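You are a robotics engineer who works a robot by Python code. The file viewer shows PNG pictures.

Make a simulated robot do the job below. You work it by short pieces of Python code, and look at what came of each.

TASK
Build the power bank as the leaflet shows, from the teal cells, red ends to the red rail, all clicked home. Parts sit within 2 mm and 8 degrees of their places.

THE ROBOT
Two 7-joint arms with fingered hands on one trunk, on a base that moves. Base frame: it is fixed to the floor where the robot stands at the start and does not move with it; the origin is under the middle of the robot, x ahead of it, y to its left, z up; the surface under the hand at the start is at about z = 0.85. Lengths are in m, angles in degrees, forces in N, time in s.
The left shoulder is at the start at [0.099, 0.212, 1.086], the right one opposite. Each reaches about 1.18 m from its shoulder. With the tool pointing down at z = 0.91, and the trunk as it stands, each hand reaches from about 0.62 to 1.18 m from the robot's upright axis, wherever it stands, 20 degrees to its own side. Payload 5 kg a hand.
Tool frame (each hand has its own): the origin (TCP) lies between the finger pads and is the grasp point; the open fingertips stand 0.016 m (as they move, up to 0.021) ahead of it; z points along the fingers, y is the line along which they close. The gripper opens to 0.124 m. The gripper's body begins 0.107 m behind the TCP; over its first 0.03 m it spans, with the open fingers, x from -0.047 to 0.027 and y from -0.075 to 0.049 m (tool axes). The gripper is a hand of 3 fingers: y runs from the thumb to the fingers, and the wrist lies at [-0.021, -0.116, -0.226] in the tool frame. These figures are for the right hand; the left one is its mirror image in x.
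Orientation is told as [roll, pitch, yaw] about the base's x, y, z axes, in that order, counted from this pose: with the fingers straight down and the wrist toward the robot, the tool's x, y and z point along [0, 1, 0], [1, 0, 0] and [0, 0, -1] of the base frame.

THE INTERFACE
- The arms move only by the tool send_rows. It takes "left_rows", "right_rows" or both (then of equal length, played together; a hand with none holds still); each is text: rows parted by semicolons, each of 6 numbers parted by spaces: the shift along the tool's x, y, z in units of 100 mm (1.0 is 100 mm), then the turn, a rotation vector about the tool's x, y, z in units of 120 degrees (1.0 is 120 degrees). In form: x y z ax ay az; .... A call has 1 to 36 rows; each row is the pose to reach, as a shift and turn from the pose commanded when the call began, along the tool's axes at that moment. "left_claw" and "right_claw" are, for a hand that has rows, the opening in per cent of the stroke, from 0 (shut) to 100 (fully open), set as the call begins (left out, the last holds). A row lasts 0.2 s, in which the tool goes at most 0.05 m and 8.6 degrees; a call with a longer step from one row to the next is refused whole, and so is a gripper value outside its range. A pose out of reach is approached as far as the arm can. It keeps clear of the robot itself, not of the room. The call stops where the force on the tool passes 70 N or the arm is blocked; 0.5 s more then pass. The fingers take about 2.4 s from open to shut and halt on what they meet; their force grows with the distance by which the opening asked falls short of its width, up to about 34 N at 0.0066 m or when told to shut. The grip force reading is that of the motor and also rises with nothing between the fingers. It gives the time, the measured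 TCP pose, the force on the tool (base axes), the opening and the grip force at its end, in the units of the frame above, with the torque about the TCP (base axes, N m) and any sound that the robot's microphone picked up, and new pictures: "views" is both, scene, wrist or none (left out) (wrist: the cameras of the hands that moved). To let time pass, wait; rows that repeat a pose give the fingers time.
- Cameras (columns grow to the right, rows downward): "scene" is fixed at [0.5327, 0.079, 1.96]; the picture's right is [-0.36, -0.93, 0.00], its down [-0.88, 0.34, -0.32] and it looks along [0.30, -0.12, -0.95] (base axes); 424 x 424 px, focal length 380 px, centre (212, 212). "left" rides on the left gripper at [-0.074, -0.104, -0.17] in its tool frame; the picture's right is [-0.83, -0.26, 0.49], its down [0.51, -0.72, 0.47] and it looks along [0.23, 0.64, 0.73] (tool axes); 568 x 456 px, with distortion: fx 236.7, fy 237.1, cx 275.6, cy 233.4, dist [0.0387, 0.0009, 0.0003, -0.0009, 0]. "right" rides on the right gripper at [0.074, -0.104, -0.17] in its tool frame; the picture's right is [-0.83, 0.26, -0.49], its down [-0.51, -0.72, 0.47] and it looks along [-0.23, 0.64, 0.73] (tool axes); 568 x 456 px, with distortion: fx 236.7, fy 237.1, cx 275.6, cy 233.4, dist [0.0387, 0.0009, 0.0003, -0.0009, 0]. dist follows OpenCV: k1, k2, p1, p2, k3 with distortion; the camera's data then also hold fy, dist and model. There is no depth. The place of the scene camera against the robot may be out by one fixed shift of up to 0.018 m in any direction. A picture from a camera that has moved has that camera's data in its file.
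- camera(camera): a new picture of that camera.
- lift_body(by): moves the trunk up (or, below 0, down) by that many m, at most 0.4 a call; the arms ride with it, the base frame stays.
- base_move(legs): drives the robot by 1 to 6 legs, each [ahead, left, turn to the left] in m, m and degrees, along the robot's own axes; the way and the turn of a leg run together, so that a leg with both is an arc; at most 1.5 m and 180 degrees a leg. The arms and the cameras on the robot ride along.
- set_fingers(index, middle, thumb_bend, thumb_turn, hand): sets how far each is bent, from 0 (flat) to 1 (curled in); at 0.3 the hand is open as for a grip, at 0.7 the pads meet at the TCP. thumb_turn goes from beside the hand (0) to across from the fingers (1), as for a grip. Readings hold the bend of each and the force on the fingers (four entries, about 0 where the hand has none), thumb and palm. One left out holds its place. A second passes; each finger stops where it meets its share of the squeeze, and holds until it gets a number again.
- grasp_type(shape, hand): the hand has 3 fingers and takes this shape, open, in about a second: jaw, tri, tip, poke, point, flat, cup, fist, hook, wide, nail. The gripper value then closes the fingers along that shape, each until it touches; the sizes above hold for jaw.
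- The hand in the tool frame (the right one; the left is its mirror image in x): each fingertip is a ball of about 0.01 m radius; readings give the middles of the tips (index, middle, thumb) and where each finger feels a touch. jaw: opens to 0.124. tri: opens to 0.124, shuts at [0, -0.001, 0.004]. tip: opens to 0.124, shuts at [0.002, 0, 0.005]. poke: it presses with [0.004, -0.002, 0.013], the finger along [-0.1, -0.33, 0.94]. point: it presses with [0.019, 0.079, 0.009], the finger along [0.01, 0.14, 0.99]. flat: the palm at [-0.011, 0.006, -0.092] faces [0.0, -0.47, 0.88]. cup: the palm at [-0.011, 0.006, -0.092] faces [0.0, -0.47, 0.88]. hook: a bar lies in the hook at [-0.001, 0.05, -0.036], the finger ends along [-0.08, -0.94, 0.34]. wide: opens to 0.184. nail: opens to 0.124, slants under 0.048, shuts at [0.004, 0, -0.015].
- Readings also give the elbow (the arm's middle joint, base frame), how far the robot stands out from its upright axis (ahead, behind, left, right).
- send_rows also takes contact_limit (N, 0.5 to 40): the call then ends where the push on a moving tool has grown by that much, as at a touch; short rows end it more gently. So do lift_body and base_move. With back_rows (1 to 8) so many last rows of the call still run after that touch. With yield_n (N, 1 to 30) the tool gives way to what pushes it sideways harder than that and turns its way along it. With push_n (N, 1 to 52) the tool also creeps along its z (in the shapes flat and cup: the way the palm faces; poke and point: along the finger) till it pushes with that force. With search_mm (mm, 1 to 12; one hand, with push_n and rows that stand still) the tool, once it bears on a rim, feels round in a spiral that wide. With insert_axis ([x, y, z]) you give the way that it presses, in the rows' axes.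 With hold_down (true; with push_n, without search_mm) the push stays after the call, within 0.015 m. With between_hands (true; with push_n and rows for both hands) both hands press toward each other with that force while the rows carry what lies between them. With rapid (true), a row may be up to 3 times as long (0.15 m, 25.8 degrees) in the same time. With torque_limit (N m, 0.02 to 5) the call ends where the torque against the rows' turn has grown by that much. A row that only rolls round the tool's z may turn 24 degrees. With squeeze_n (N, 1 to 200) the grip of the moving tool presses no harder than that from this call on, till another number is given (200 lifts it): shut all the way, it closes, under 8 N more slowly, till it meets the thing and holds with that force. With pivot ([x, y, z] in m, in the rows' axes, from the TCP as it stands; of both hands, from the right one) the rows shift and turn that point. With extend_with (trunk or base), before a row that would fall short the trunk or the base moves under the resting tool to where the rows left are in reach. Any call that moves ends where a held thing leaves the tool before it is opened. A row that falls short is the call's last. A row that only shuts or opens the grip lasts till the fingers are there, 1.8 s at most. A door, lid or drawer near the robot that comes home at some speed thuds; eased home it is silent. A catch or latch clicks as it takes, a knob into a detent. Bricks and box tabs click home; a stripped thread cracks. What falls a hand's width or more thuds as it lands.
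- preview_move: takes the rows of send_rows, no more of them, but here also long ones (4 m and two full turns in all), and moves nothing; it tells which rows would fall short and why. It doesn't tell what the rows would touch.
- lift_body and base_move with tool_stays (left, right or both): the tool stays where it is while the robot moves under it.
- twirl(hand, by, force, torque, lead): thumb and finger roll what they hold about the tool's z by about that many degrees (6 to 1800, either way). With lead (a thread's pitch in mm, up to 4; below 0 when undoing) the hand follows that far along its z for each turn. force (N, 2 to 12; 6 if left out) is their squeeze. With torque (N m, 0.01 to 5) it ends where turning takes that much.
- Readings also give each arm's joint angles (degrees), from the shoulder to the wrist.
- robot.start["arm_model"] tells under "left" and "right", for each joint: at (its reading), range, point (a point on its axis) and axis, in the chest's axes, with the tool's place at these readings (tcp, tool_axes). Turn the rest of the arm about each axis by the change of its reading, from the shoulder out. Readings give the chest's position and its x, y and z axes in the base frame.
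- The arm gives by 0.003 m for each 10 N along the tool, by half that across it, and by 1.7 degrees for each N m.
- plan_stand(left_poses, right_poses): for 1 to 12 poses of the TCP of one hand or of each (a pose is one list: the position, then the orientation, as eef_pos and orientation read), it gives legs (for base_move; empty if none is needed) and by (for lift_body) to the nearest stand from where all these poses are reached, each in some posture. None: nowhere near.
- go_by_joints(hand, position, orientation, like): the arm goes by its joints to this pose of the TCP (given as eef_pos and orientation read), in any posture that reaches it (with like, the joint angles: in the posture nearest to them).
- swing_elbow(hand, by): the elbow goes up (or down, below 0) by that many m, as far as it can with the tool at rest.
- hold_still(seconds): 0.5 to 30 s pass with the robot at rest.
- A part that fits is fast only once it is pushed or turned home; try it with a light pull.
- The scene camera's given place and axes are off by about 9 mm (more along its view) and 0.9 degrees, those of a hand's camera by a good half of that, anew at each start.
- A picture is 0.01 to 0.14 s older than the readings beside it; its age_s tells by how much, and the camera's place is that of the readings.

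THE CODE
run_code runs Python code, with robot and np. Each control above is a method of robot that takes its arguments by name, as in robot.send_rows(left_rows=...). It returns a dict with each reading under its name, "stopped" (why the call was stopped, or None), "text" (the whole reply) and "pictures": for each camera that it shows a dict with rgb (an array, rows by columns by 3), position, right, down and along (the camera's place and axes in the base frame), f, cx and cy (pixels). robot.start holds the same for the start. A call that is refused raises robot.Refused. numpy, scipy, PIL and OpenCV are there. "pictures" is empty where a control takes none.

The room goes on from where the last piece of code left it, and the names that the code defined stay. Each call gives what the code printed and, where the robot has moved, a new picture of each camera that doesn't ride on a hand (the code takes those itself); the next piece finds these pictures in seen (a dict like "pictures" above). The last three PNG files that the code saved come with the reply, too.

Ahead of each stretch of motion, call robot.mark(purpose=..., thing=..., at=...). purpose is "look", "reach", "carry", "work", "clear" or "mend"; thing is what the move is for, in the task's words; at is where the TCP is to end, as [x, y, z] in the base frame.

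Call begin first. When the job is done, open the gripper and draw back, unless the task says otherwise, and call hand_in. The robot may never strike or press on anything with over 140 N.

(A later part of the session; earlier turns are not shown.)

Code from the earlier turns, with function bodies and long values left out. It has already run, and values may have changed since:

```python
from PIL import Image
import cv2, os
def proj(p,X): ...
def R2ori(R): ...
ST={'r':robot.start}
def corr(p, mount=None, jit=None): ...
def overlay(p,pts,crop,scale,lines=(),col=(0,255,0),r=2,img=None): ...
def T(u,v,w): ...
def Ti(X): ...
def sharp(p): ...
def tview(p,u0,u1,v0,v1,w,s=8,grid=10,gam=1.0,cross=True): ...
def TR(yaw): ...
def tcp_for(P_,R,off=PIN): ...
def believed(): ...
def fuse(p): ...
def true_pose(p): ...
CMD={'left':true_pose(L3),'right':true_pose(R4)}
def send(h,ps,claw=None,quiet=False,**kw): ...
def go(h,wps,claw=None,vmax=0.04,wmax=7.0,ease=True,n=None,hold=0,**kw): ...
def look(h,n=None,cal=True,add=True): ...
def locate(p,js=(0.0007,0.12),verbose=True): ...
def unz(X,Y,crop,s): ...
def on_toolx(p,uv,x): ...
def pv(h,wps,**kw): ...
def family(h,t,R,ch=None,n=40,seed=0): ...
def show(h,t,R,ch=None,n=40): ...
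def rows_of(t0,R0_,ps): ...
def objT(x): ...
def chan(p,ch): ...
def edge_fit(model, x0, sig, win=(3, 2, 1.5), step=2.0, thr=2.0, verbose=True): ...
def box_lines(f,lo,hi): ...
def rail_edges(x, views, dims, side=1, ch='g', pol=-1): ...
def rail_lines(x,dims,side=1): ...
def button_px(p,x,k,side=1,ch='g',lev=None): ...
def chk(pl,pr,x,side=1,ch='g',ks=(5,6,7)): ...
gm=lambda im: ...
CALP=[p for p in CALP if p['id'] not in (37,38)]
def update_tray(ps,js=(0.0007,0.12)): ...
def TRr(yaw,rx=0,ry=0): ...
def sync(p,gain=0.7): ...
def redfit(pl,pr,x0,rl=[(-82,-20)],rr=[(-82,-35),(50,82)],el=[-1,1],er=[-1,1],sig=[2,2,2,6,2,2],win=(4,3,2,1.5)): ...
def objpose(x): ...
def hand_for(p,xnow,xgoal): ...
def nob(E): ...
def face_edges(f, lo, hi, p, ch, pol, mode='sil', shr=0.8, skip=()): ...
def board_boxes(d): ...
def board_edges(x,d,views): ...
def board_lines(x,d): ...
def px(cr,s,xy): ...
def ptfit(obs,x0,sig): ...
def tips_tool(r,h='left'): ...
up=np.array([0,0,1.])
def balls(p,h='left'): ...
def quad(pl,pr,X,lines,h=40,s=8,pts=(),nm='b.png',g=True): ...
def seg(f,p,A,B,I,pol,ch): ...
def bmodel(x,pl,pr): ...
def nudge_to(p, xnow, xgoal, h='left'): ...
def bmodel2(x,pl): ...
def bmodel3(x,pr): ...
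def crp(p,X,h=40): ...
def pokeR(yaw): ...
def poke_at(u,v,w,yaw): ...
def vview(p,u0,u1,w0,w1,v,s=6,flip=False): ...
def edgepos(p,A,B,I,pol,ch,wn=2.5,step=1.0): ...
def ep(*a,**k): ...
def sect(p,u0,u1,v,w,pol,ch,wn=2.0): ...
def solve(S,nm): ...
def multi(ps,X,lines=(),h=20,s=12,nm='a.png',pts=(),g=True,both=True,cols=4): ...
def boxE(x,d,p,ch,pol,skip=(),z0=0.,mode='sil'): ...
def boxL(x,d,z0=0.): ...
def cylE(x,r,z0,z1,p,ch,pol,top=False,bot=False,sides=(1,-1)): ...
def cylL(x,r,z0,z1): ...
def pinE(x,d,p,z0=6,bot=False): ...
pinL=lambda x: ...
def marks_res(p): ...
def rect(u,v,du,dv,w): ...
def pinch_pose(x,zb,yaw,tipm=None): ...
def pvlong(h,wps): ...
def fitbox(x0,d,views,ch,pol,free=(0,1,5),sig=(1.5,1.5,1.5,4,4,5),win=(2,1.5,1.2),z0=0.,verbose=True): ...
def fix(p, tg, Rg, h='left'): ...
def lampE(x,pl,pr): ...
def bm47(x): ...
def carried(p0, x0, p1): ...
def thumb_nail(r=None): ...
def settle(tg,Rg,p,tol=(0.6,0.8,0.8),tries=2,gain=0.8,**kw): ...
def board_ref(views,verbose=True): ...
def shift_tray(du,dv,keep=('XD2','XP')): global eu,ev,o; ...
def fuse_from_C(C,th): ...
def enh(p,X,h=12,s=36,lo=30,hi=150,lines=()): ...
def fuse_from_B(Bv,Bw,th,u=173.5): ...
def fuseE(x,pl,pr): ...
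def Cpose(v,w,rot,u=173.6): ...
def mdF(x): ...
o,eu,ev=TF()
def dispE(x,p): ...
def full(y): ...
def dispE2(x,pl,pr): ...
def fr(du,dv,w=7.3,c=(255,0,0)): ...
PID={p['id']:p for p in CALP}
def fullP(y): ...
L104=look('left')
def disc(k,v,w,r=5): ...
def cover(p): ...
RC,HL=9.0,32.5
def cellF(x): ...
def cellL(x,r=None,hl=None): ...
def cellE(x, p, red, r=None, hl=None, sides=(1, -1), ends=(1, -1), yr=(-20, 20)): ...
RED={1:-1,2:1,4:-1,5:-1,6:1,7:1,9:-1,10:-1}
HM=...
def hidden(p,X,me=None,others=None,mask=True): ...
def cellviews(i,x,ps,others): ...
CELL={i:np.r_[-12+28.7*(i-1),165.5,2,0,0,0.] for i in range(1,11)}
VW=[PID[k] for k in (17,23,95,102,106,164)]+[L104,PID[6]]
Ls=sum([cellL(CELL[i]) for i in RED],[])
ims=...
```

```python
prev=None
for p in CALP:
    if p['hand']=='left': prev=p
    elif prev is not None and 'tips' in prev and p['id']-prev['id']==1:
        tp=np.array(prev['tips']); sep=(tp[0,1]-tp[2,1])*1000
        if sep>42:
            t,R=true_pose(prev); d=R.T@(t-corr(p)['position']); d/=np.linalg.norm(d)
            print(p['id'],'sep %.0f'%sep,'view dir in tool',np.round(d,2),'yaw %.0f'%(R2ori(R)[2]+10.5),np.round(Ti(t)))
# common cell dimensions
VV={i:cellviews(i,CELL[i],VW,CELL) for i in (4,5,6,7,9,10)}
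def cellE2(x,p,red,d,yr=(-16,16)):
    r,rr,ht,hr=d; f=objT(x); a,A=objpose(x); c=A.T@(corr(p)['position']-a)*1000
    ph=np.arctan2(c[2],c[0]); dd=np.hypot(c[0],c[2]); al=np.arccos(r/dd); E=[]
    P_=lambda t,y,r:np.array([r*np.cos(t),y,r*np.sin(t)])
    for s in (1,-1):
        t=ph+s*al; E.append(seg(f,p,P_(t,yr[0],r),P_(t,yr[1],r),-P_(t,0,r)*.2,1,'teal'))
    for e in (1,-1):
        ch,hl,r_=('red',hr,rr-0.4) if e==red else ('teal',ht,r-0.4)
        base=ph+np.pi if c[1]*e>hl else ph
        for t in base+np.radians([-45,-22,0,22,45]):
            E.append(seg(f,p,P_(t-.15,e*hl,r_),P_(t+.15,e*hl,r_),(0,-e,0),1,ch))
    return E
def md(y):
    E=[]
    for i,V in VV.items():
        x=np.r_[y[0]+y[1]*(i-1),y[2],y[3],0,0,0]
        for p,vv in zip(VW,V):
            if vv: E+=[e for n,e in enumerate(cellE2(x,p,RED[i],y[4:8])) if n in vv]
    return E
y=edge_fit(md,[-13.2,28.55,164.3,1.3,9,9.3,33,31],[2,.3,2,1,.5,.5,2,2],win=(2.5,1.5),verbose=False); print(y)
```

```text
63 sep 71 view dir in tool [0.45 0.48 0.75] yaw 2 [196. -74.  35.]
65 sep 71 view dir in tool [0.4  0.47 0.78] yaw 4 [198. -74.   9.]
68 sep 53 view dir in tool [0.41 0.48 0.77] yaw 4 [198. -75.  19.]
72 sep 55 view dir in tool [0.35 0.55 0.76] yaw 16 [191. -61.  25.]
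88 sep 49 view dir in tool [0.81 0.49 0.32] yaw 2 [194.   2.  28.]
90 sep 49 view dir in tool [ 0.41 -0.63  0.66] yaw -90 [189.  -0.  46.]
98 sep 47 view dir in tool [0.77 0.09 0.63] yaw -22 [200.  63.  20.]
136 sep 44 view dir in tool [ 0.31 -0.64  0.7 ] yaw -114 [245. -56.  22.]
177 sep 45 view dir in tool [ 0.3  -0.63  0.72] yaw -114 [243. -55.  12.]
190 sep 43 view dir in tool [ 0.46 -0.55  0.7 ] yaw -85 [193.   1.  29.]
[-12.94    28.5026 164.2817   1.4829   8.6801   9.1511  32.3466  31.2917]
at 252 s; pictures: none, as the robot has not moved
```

```python
def prof(pr,pl,h=34,s=12):
    t,R=true_pose(pl); tp=np.array(pl['tips'])+np.array([0.7,1.5,0.7])/1000; Ls=[]
    a=np.linspace(0,2*np.pi,25)
    for k,sg in ((0,1),(2,-1)):
        c=tp[k]
        Ls.append(t+(c+0.0085*np.c_[a*0,np.cos(a),np.sin(a)])@R.T)
        for b in (5,10,15): Ls.append((t+(c+np.array([[0,sg*b,-15],[0,sg*b,15]])/1000)@R.T,(255,0,0)))
        for z in (-10,0,5,12): Ls.append((t+(c+np.array([[0,0,z],[0,sg*15,z]])/1000)@R.T,(0,128,255)))
    X=t+R@np.array([0,0,0.0])
    return np.vstack([overlay(corr(pr),[],crp(pr,X,h),s,L_,img=gm(sharp(pr))) for L_ in (Ls,[])])
ALL={p['id']:p for p in CALP}
Image.fromarray(np.hstack([prof(ALL[88],ALL[87]),prof(ALL[98],ALL[97])])).save('a.png')
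Image.fromarray(np.hstack([prof(ALL[65],ALL[64],h=51,s=8),prof(ALL[63],ALL[62],h=51,s=8)])).save('b.png')
```

```text
at 252 s; pictures: a.png, b.png
```

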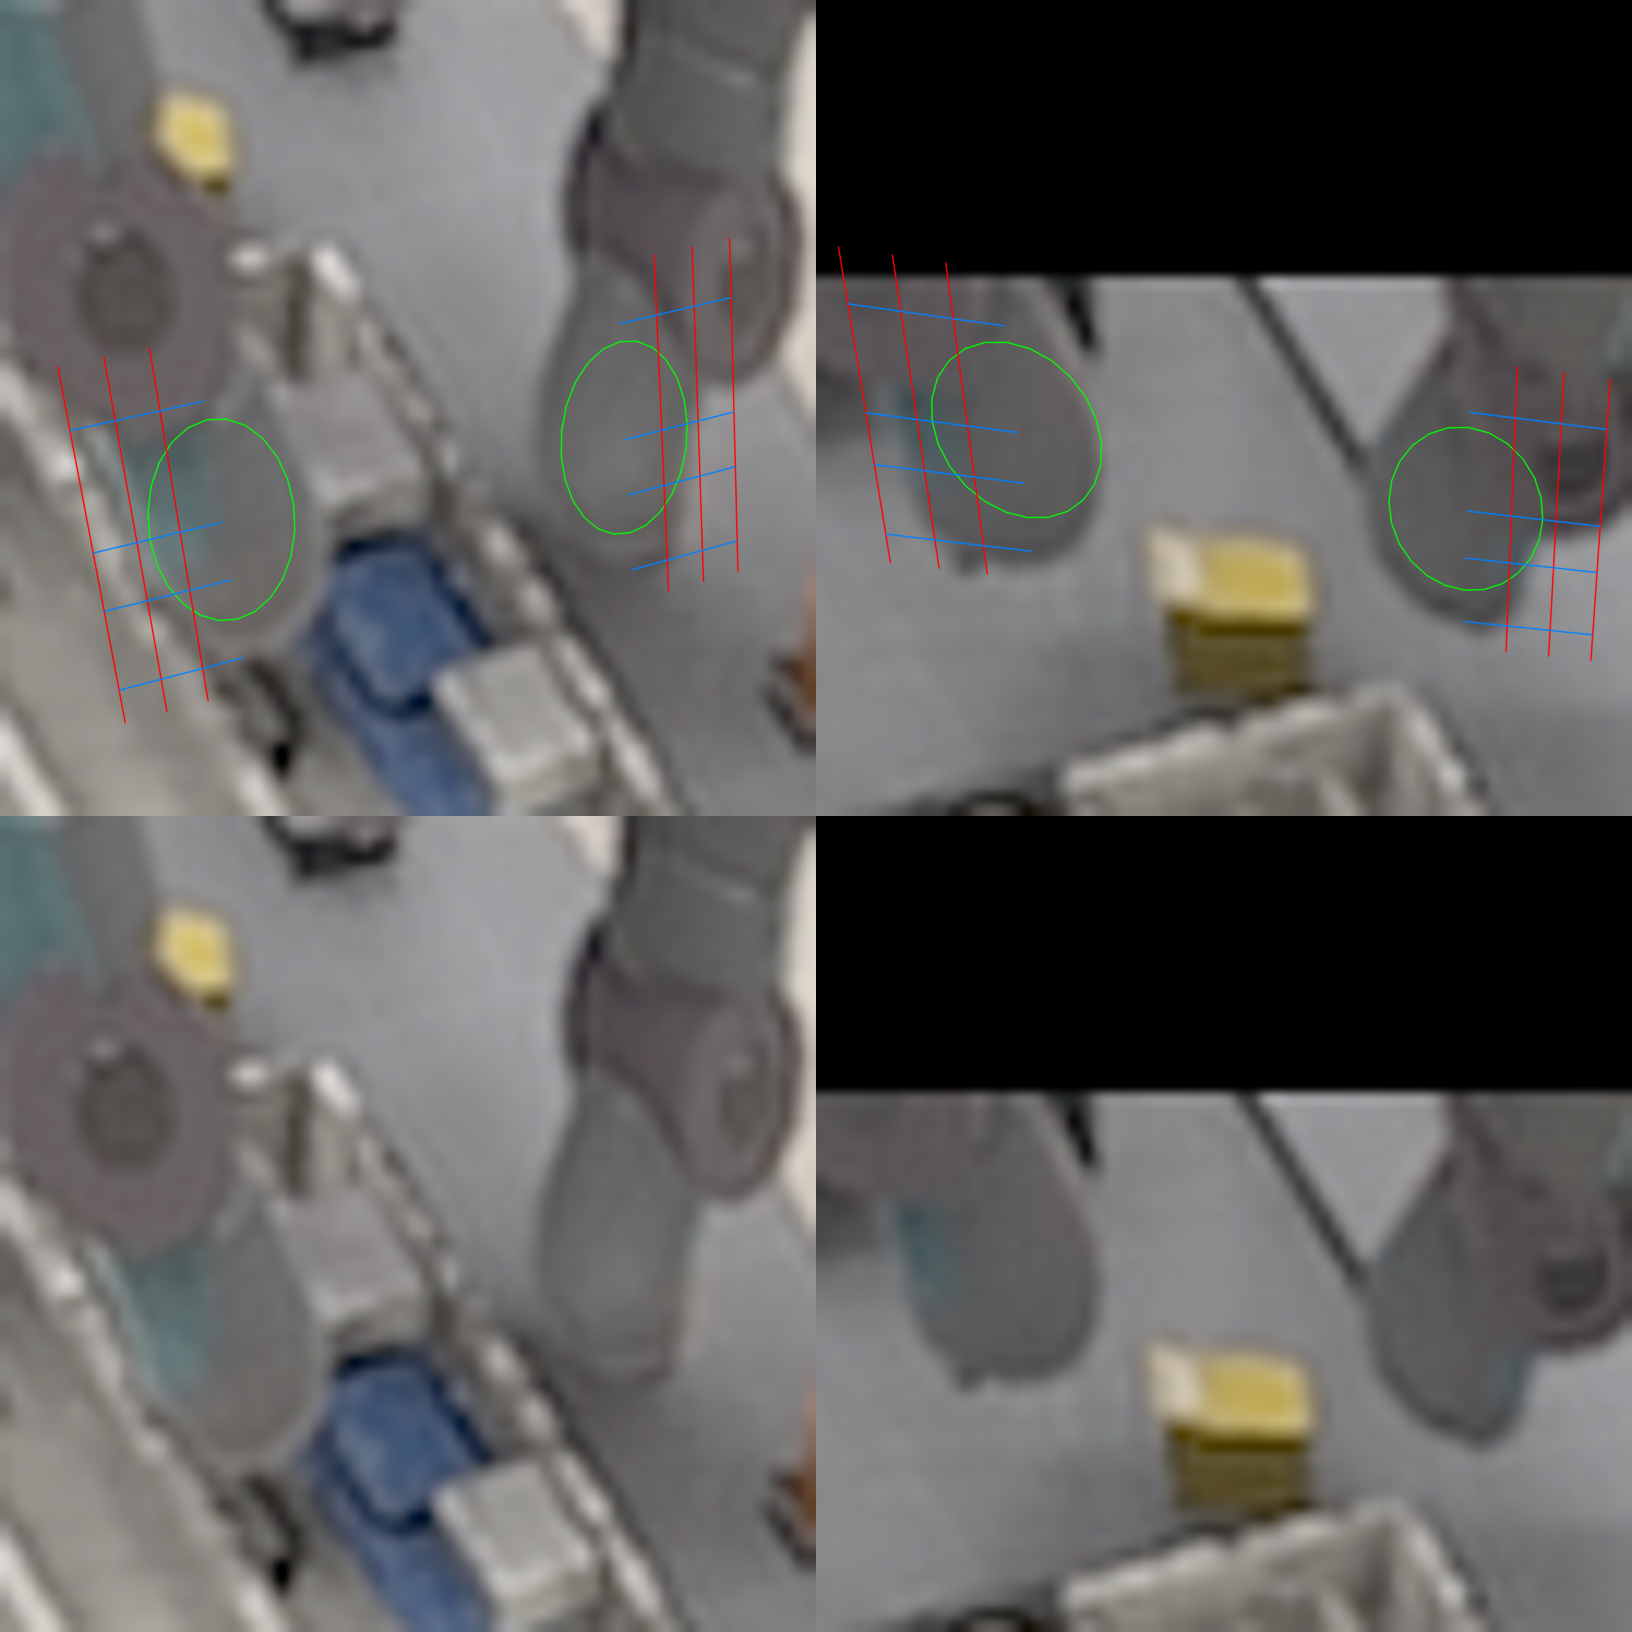

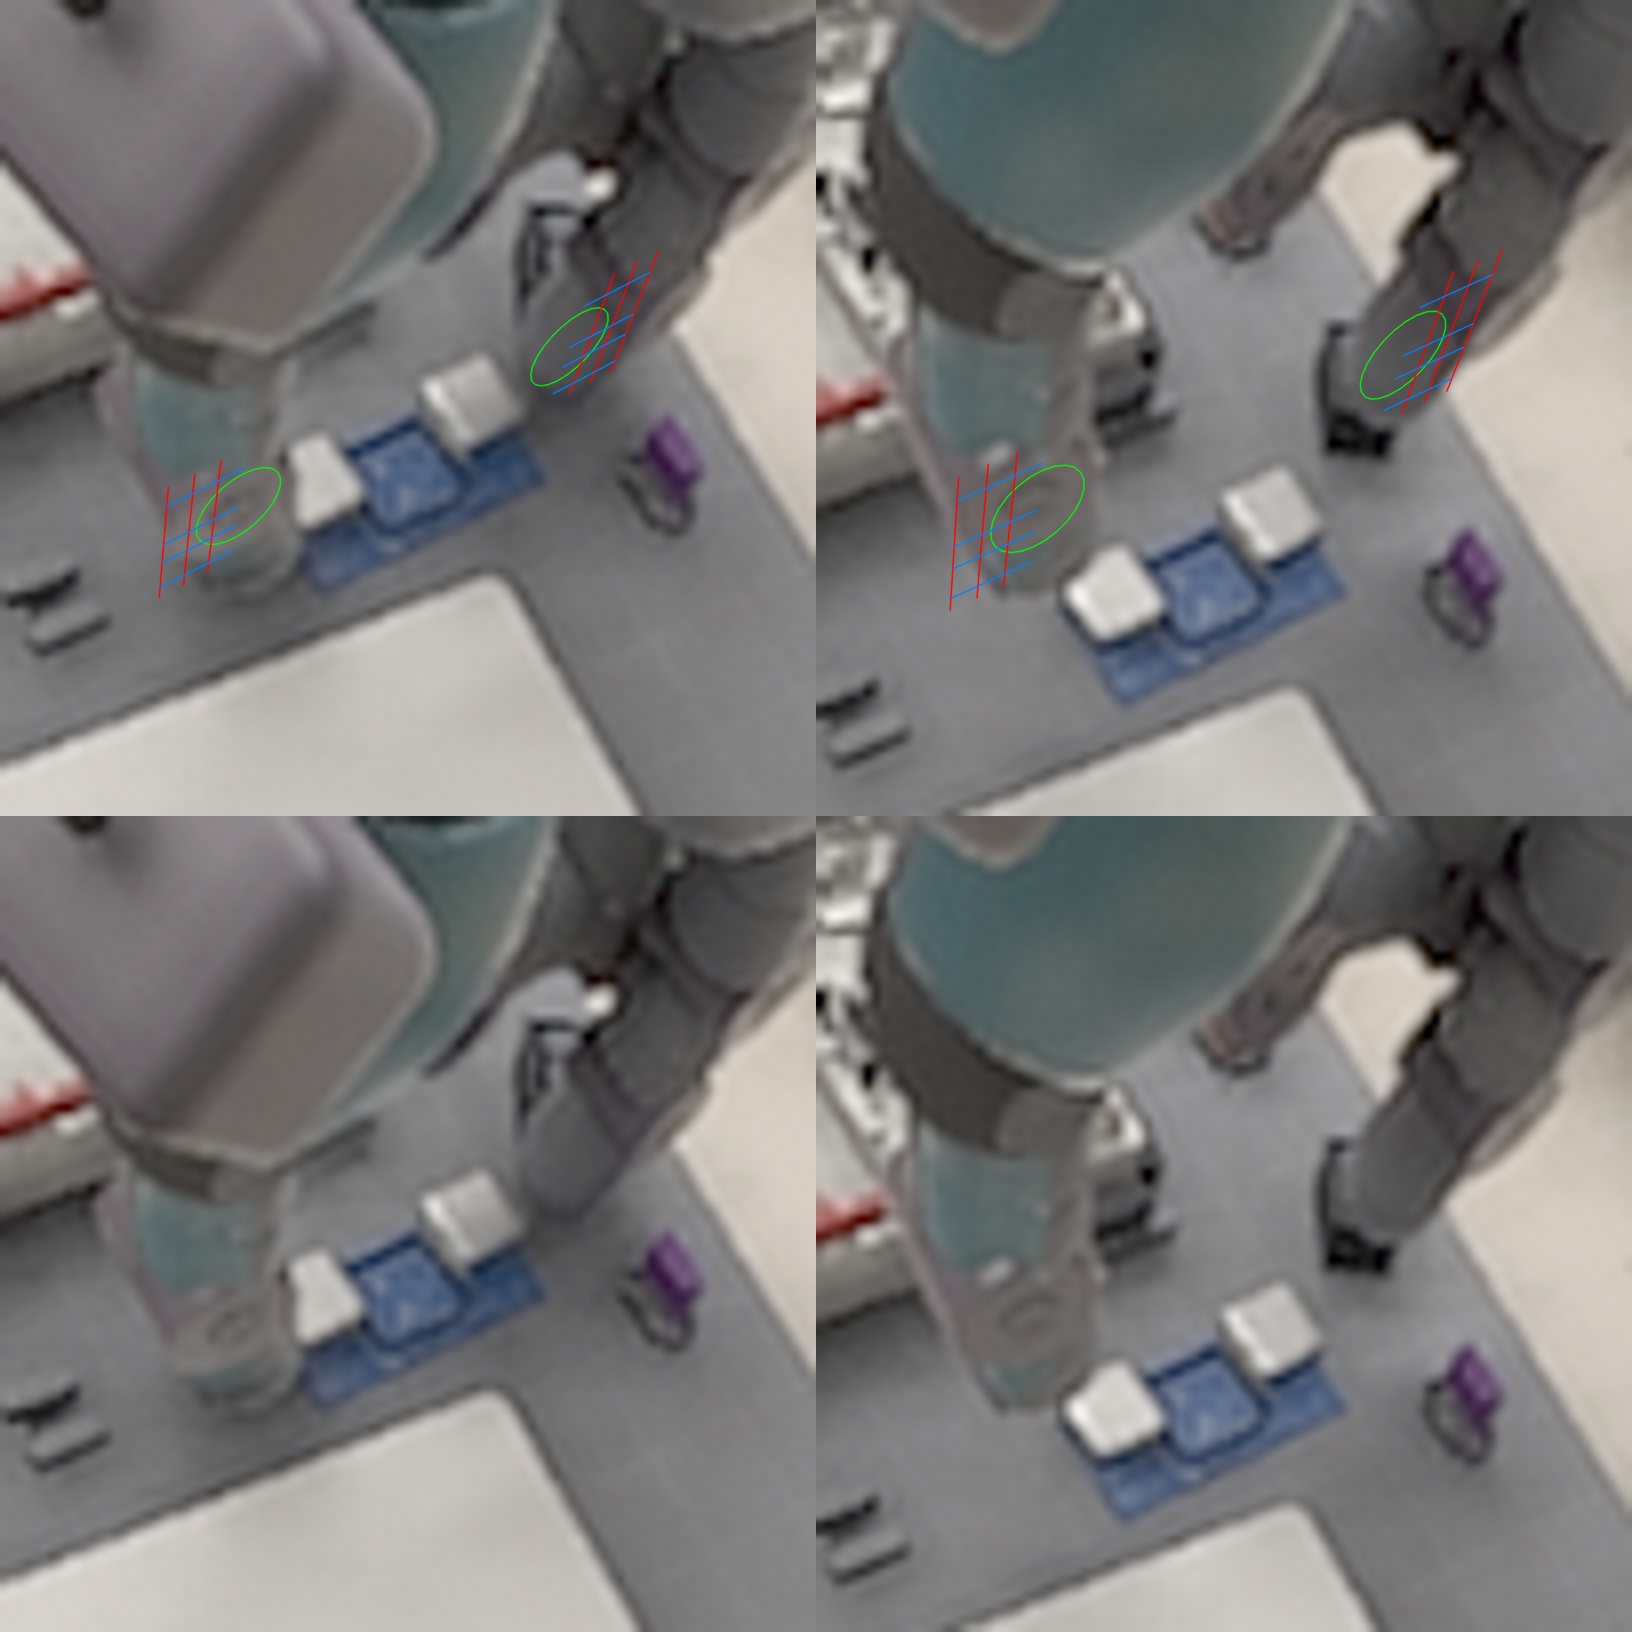

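```python
def stripL(x,d):
    f=objT(x); a,b=d[0]/2,d[1]/2
    return [f(np.array([[-a,-b,0],[a,-b,0],[a,b,0],[-a,b,0],[-a,-b,0]]))]
XS=np.r_[118.5,110.3,1.8,0,0,0.]; DS=[183,12]
Ls=stripL(XS,DS)
ims=[overlay(corr(PID[102]),[],(340,110,490,270),6,Ls,img=gm(sharp(PID[102]))),overlay(corr(PID[164]),[],(170,296,320,456),6,Ls,img=gm(sharp(PID[164])))]
Image.fromarray(np.hstack(ims)).save('a.png')
ims=[overlay(corr(L104),[],(290,290,568,420),6,Ls,img=gm(sharp(L104))),overlay(corr(PID[17]),[],(200,150,478,280),6,Ls,img=gm(sharp(PID[17])))]
Image.fromarray(np.vstack(ims)).save('b.png')
```

```text
at 252 s; pictures: a.png, b.png
```

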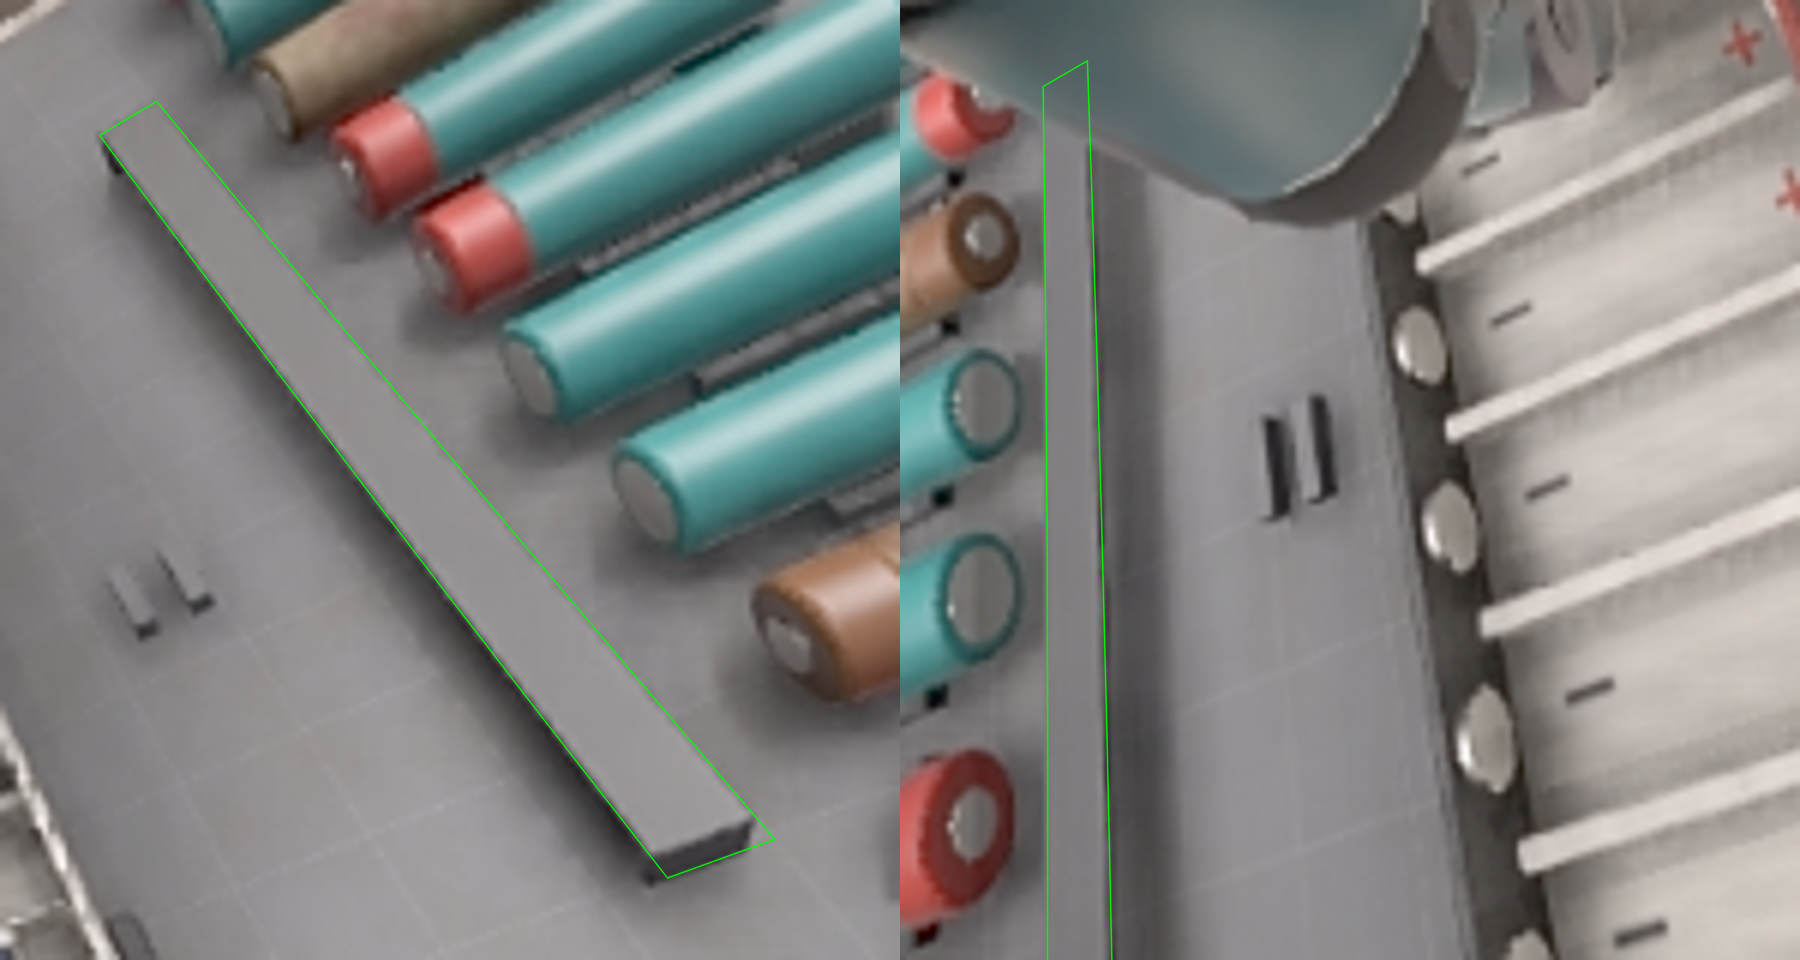

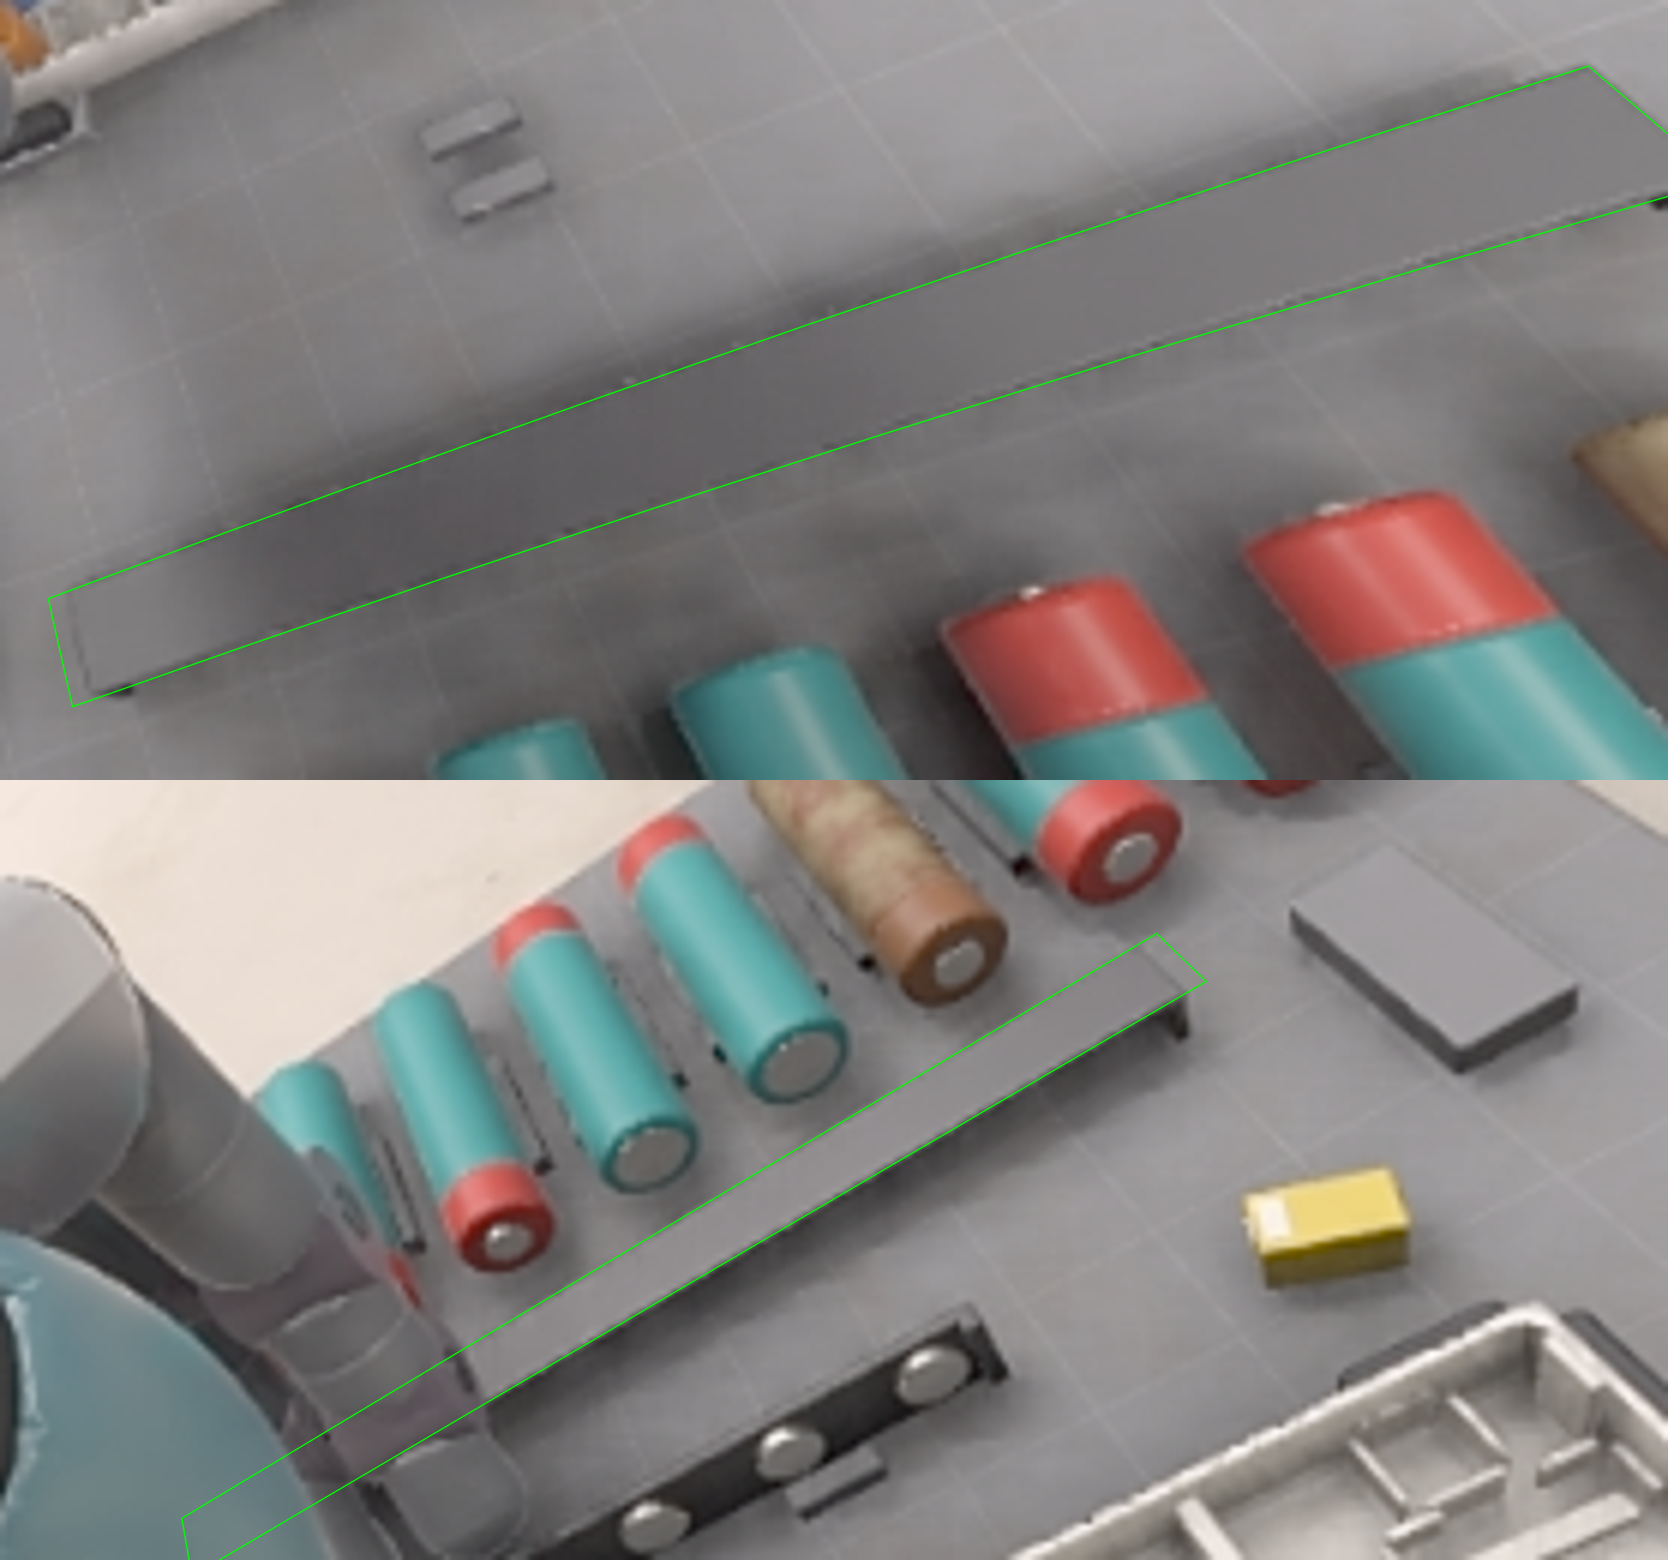

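```python
CELL={i:np.r_[-13.0+28.51*(i-1),164.3,1.3,0,0,0.] for i in range(1,11)}
DC=[8.8,9.15,32.35,31.3]
BAY=lambda k:-0.7+22.2*k
TW=np.array([0.6,0.7,5.0])/1000
def cpose(u,v,w,yaw,rx=0):
    R=TRr(yaw+0.8,rx); return T(u,v,w)-R@TW,R
def chain(seq):
    return [cpose(*s) for s in seq]
pvlong('left',chain([(-13,164,40,-90),(-13,164,7,-90),(-13,164,45,-90),(BAY(0),0,40,-90),(BAY(0),0,26,-90),(72,164,45,-90),(72,164,7,-90)]))
pvlong('left',chain([(130,164,40,-90),(130,164,7,-90),(130,164,45,-90),(90,80,50,0),(BAY(2),0,40,90),(BAY(2),0,26,90),(15,164,45,90),(15,164,7,90),(15,164,45,90),(40,80,50,0),(BAY(3),0,40,-90)]))
pvlong('left',chain([(158,164,40,-90),(158,164,7,-90),(158,164,45,-90),(130,80,50,0),(BAY(5),0,40,90),(BAY(5),0,26,90),(215,164,45,90),(215,164,7,90),(215,164,45,90),(BAY(6),0,26,90),(244,164,45,90),(244,164,7,90),(BAY(7),0,26,90)]));
```

```text
8 every row is in reach
left fingertips at the last pose, as now bent (base frame): [[0.831, 0.081, 0.873], [0.848, 0.099, 0.935], [0.839, 0.115, 0.874]]
23 every row is in reach
left fingertips at the last pose, as now bent (base frame): [[0.795, -0.079, 0.907], [0.812, -0.061, 0.969], [0.803, -0.045, 0.908]]
21 every row is in reach
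left fingertips at the last pose, as now bent (base frame): [[0.893, -0.064, 0.893], [0.876, -0.082, 0.955], [0.885, -0.098, 0.894]]
at 252 s; pictures: scene
```

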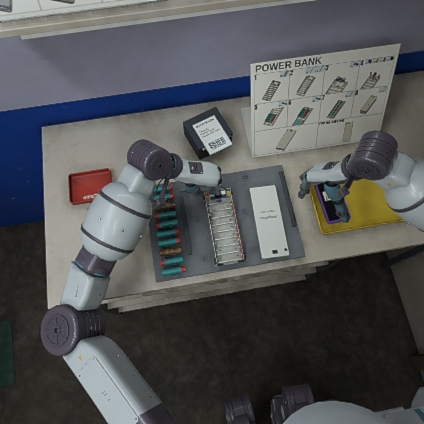

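```python
def cellE3(x,p,red,others=None,me=None,keep=None):
    E=cellE2(x,p,red,DC); return E if keep is None else [E[n] for n in keep]
HM2=np.array([(0,190),(100,170),(170,140),(215,140),(262,190),(275,240),(215,250),(262,290),(300,320),(296,372),(232,380),(160,312),(110,390),(0,456)],np.float32)
def cellL2(x,red):
    f=objT(x); t=np.linspace(0,2*np.pi,17)
    return [f(np.c_[r*np.cos(t),t*0+y,r*np.sin(t)]) for r,y in ((DC[1],red*DC[3]),(DC[0],-red*DC[2]))]
sync(L104,0.7); t0,R0_=CMD['left']
tg,Rg=cpose(*CELL[1][:2],6.8,-90)
robot.mark(purpose='reach',thing='teal cell 1',at=list(np.round(tg,4)))
go('left',[(T(150,70,56),TRr(-89,-2),0.035),(tg+up*0.036+eu*0.015-ev*0.01,Rg,0.04),(tg+up*0.019,Rg,0.015)],claw=61)
L105=look('left'); print(Ti(balls(L105)),ST['r']['left_joint angles'])
Image.fromarray(overlay(corr(L105),list(balls(L105)[[0,2]]),(0,0,568,456),2.5,cellL2(CELL[1],-1)+cellL2(CELL[2],1)+cellL2(CELL[4],-1),img=sharp(L105))).save('a.png')
```

```text
t 254.1 stop: None | left T [-13.4 164.   28.9] z 0.8965 [0.1, -0.4, -99.5] F [-0.2, 0.7, 0.1] open 0.0752 g 0.0 [0.0, 0.1, 0.1, 0.1, 0.0, 0.0]
pic 209 left 9 1 med 0.09 jit [0.04 0.16 0.35] [-0.07 -0.    0.02] sd [0.24 0.38 0.46] | T [-13.72 163.09  28.47] [  0.03  -0.45 -99.48] | true-cmd [-0.11 -1.9  -2.33] [-0.45  0.04  0.15]
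[[-12.713  114.6598  23.148 ]
 [ -1.3978 166.2337  84.4558]
 [-13.7996 210.4614  23.6014]] [99.5, 66.2, -53.4, 117.2, 110.8, -77.1, -41.8]
at 254 s; pictures: scene, a.png
```

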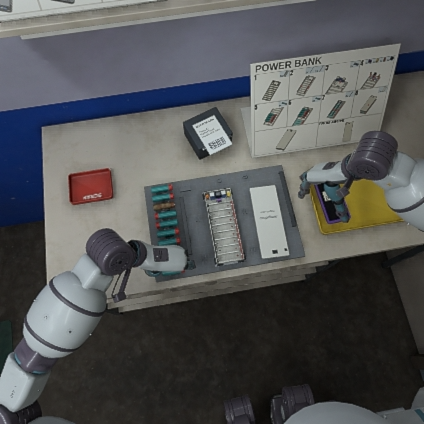

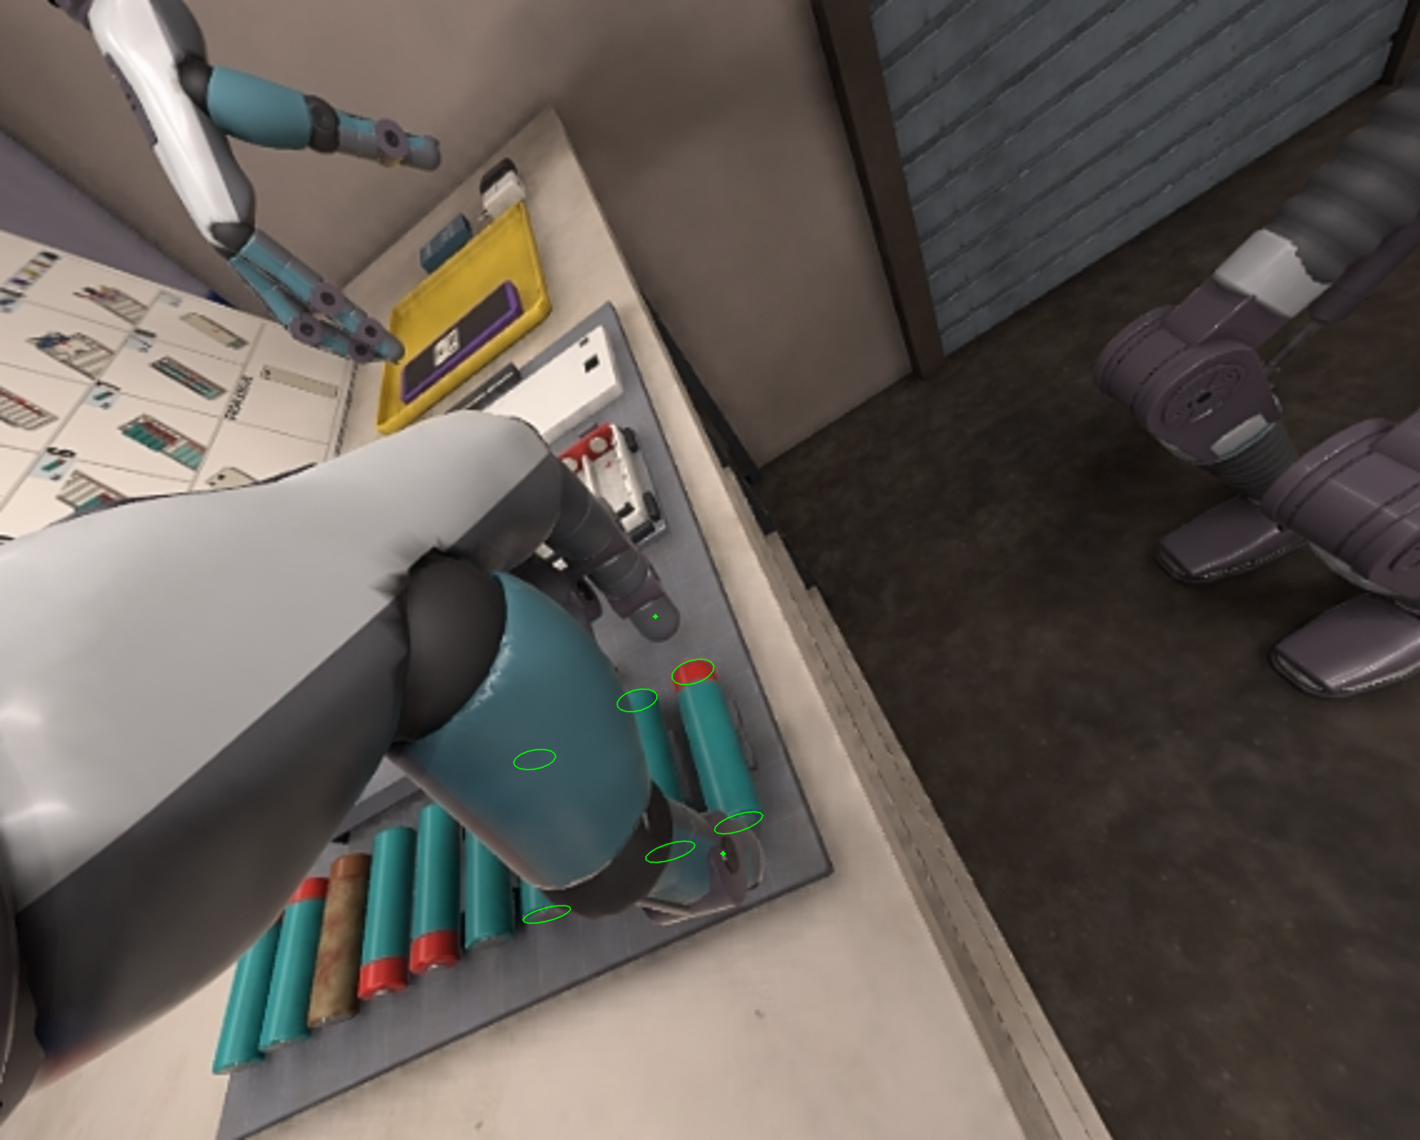

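```python
def fitcell(x0,views,red,free=(0,1,5),sig=(1.5,1.5,1,2,2,2),win=(2.5,1.5),verbose=True):
    x0=np.array(x0,float); free=list(free)
    def fl(y): x=x0.copy(); x[free]=y; return x
    y=edge_fit(lambda y:[e for p,keep in views for e in cellE3(fl(y),p,red,keep=keep)],x0[free],np.array(sig)[free],win=win,verbose=verbose); return fl(y)
SIDE=[0,1]; ENDP=[2,3,4,5,6]; ENDM=[7,8,9,10,11]
xc=fitcell(CELL[1],[(L105,SIDE+ENDM)],-1)
sync(L105,0.7)
tg,Rg=cpose(xc[0],xc[1],6.8,-90)
r=go('left',[(tg,Rg,0.006)],contact_limit=4)
L106=look('left'); print(Ti(balls(L106))); xc=fitcell(CELL[1],[(L106,SIDE+ENDM)],-1)
Image.fromarray(overlay(corr(L106),list(balls(L106)[[0,2]]),(200,210,360,390),6,cellL2(xc,-1),img=sharp(L106))).save('a.png')
```

```text
x [-12.68 164.46   0.14] 
sd [0.06 0.15 0.37]
209:16/0.04 209:16/0.05 209:1/0.05 209:1/-0.06 209:1/-0.01 209:1/-0.05 209:1/0.09
t 255.3 stop: None | left T [-15.  163.   11.4] z 0.879 [0.1, 0.2, -99.5] F [-0.8, -0.3, -0.1] open 0.0752 g 0.1 [0.0, 0.1, 0.0, 0.0, 0.0, 0.1]
pic 210 left 4 0 med 0.11 jit [0.1  0.57 0.09] [-0.11  0.02 -0.  ] sd [0.69 0.47 0.49] | T [-14.73 163.6   11.18] [  0.07   0.03 -99.53] | true-cmd [-1.43 -1.54 -0.62] [ 0.02 -0.07  0.09]
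[[-13.7673 115.2163   5.4486]
 [ -2.4321 166.2624  67.1928]
 [-14.7582 211.0118   6.7056]]
x [-13.23 164.18  -0.06] 
sd [0.06 0.15 0.35]
210:16/-0.01 210:16/0.02 210:1/0.06 210:1/-0.08 210:1/-0.08 210:1/0.01 210:1/0.11
at 255 s; pictures: scene, a.png
```

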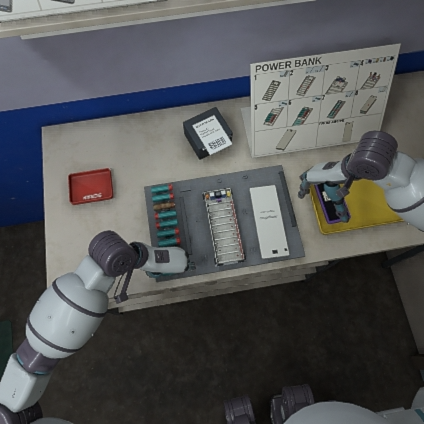

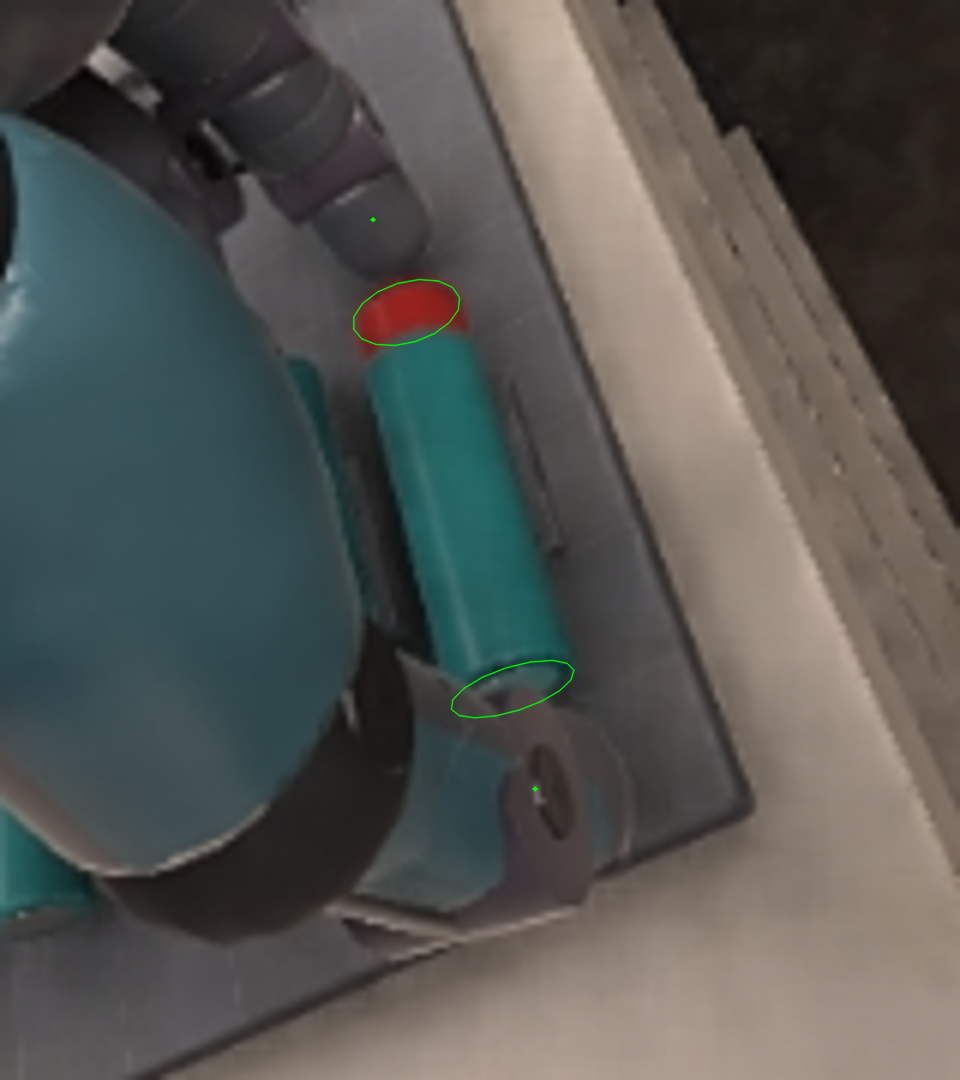

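```python
t0,R0_=CMD['left']
go('left',[(t0,R0_)],claw=0,squeeze_n=9,n=1,hold=2)
L107=look('left'); print(Ti(balls(L107)),ST['r']['left_fingertips']); xc107=fitcell(xc,[(L107,SIDE+ENDM)],-1)
Image.fromarray(overlay(corr(L107),list(balls(L107)[[0,2]]),(200,210,360,390),6,cellL2(xc107,-1),img=sharp(L107))).save('a.png')
```

```text
t 257.2 stop: None | left T [-14.9 163.   11.1] z 0.8787 [0.1, 0.2, -99.5] F [0.0, 0.5, -0.6] open 0.0602 g 8.9 [8.1, 0.0, 0.0, 0.0, 8.2, 0.1]
   > left_mean force: [-0.02, -0.06, 0.06]
   > left_touch: [[0.0002, 0.0328, 0.0048], -, [0.0001, -0.0321, 0.0036]]
   > right_mean force: [-0.11, 0.18, 0.01]
pic 211 left 5 1 med 0.08 jit [ 0.49  0.6  -0.15] [-0.05  0.11  0.11] sd [0.38 0.47 0.47] | T [-14.26 163.7   10.59] [ -0.03   0.07 -99.43] | true-cmd [-0.97 -1.45 -1.21] [0.07 0.02 0.2 ]
[[-12.8384 122.2274   5.5415]
 [ -1.5683 166.4423  78.1886]
 [-13.7339 202.4234   6.0384]] [[0.0, 0.04, 0.0043], [0.012, -0.0041, -0.0683], [0.0005, -0.0402, 0.0039]]
x [-12.49 163.14   0.27] 
sd [0.06 0.15 0.35]
211:16/-0.01 211:16/-0.02 211:1/-0.01 211:1/-0.05 211:1/0.00 211:1/0.01 211:1/0.02
at 257 s; pictures: scene, a.png
```

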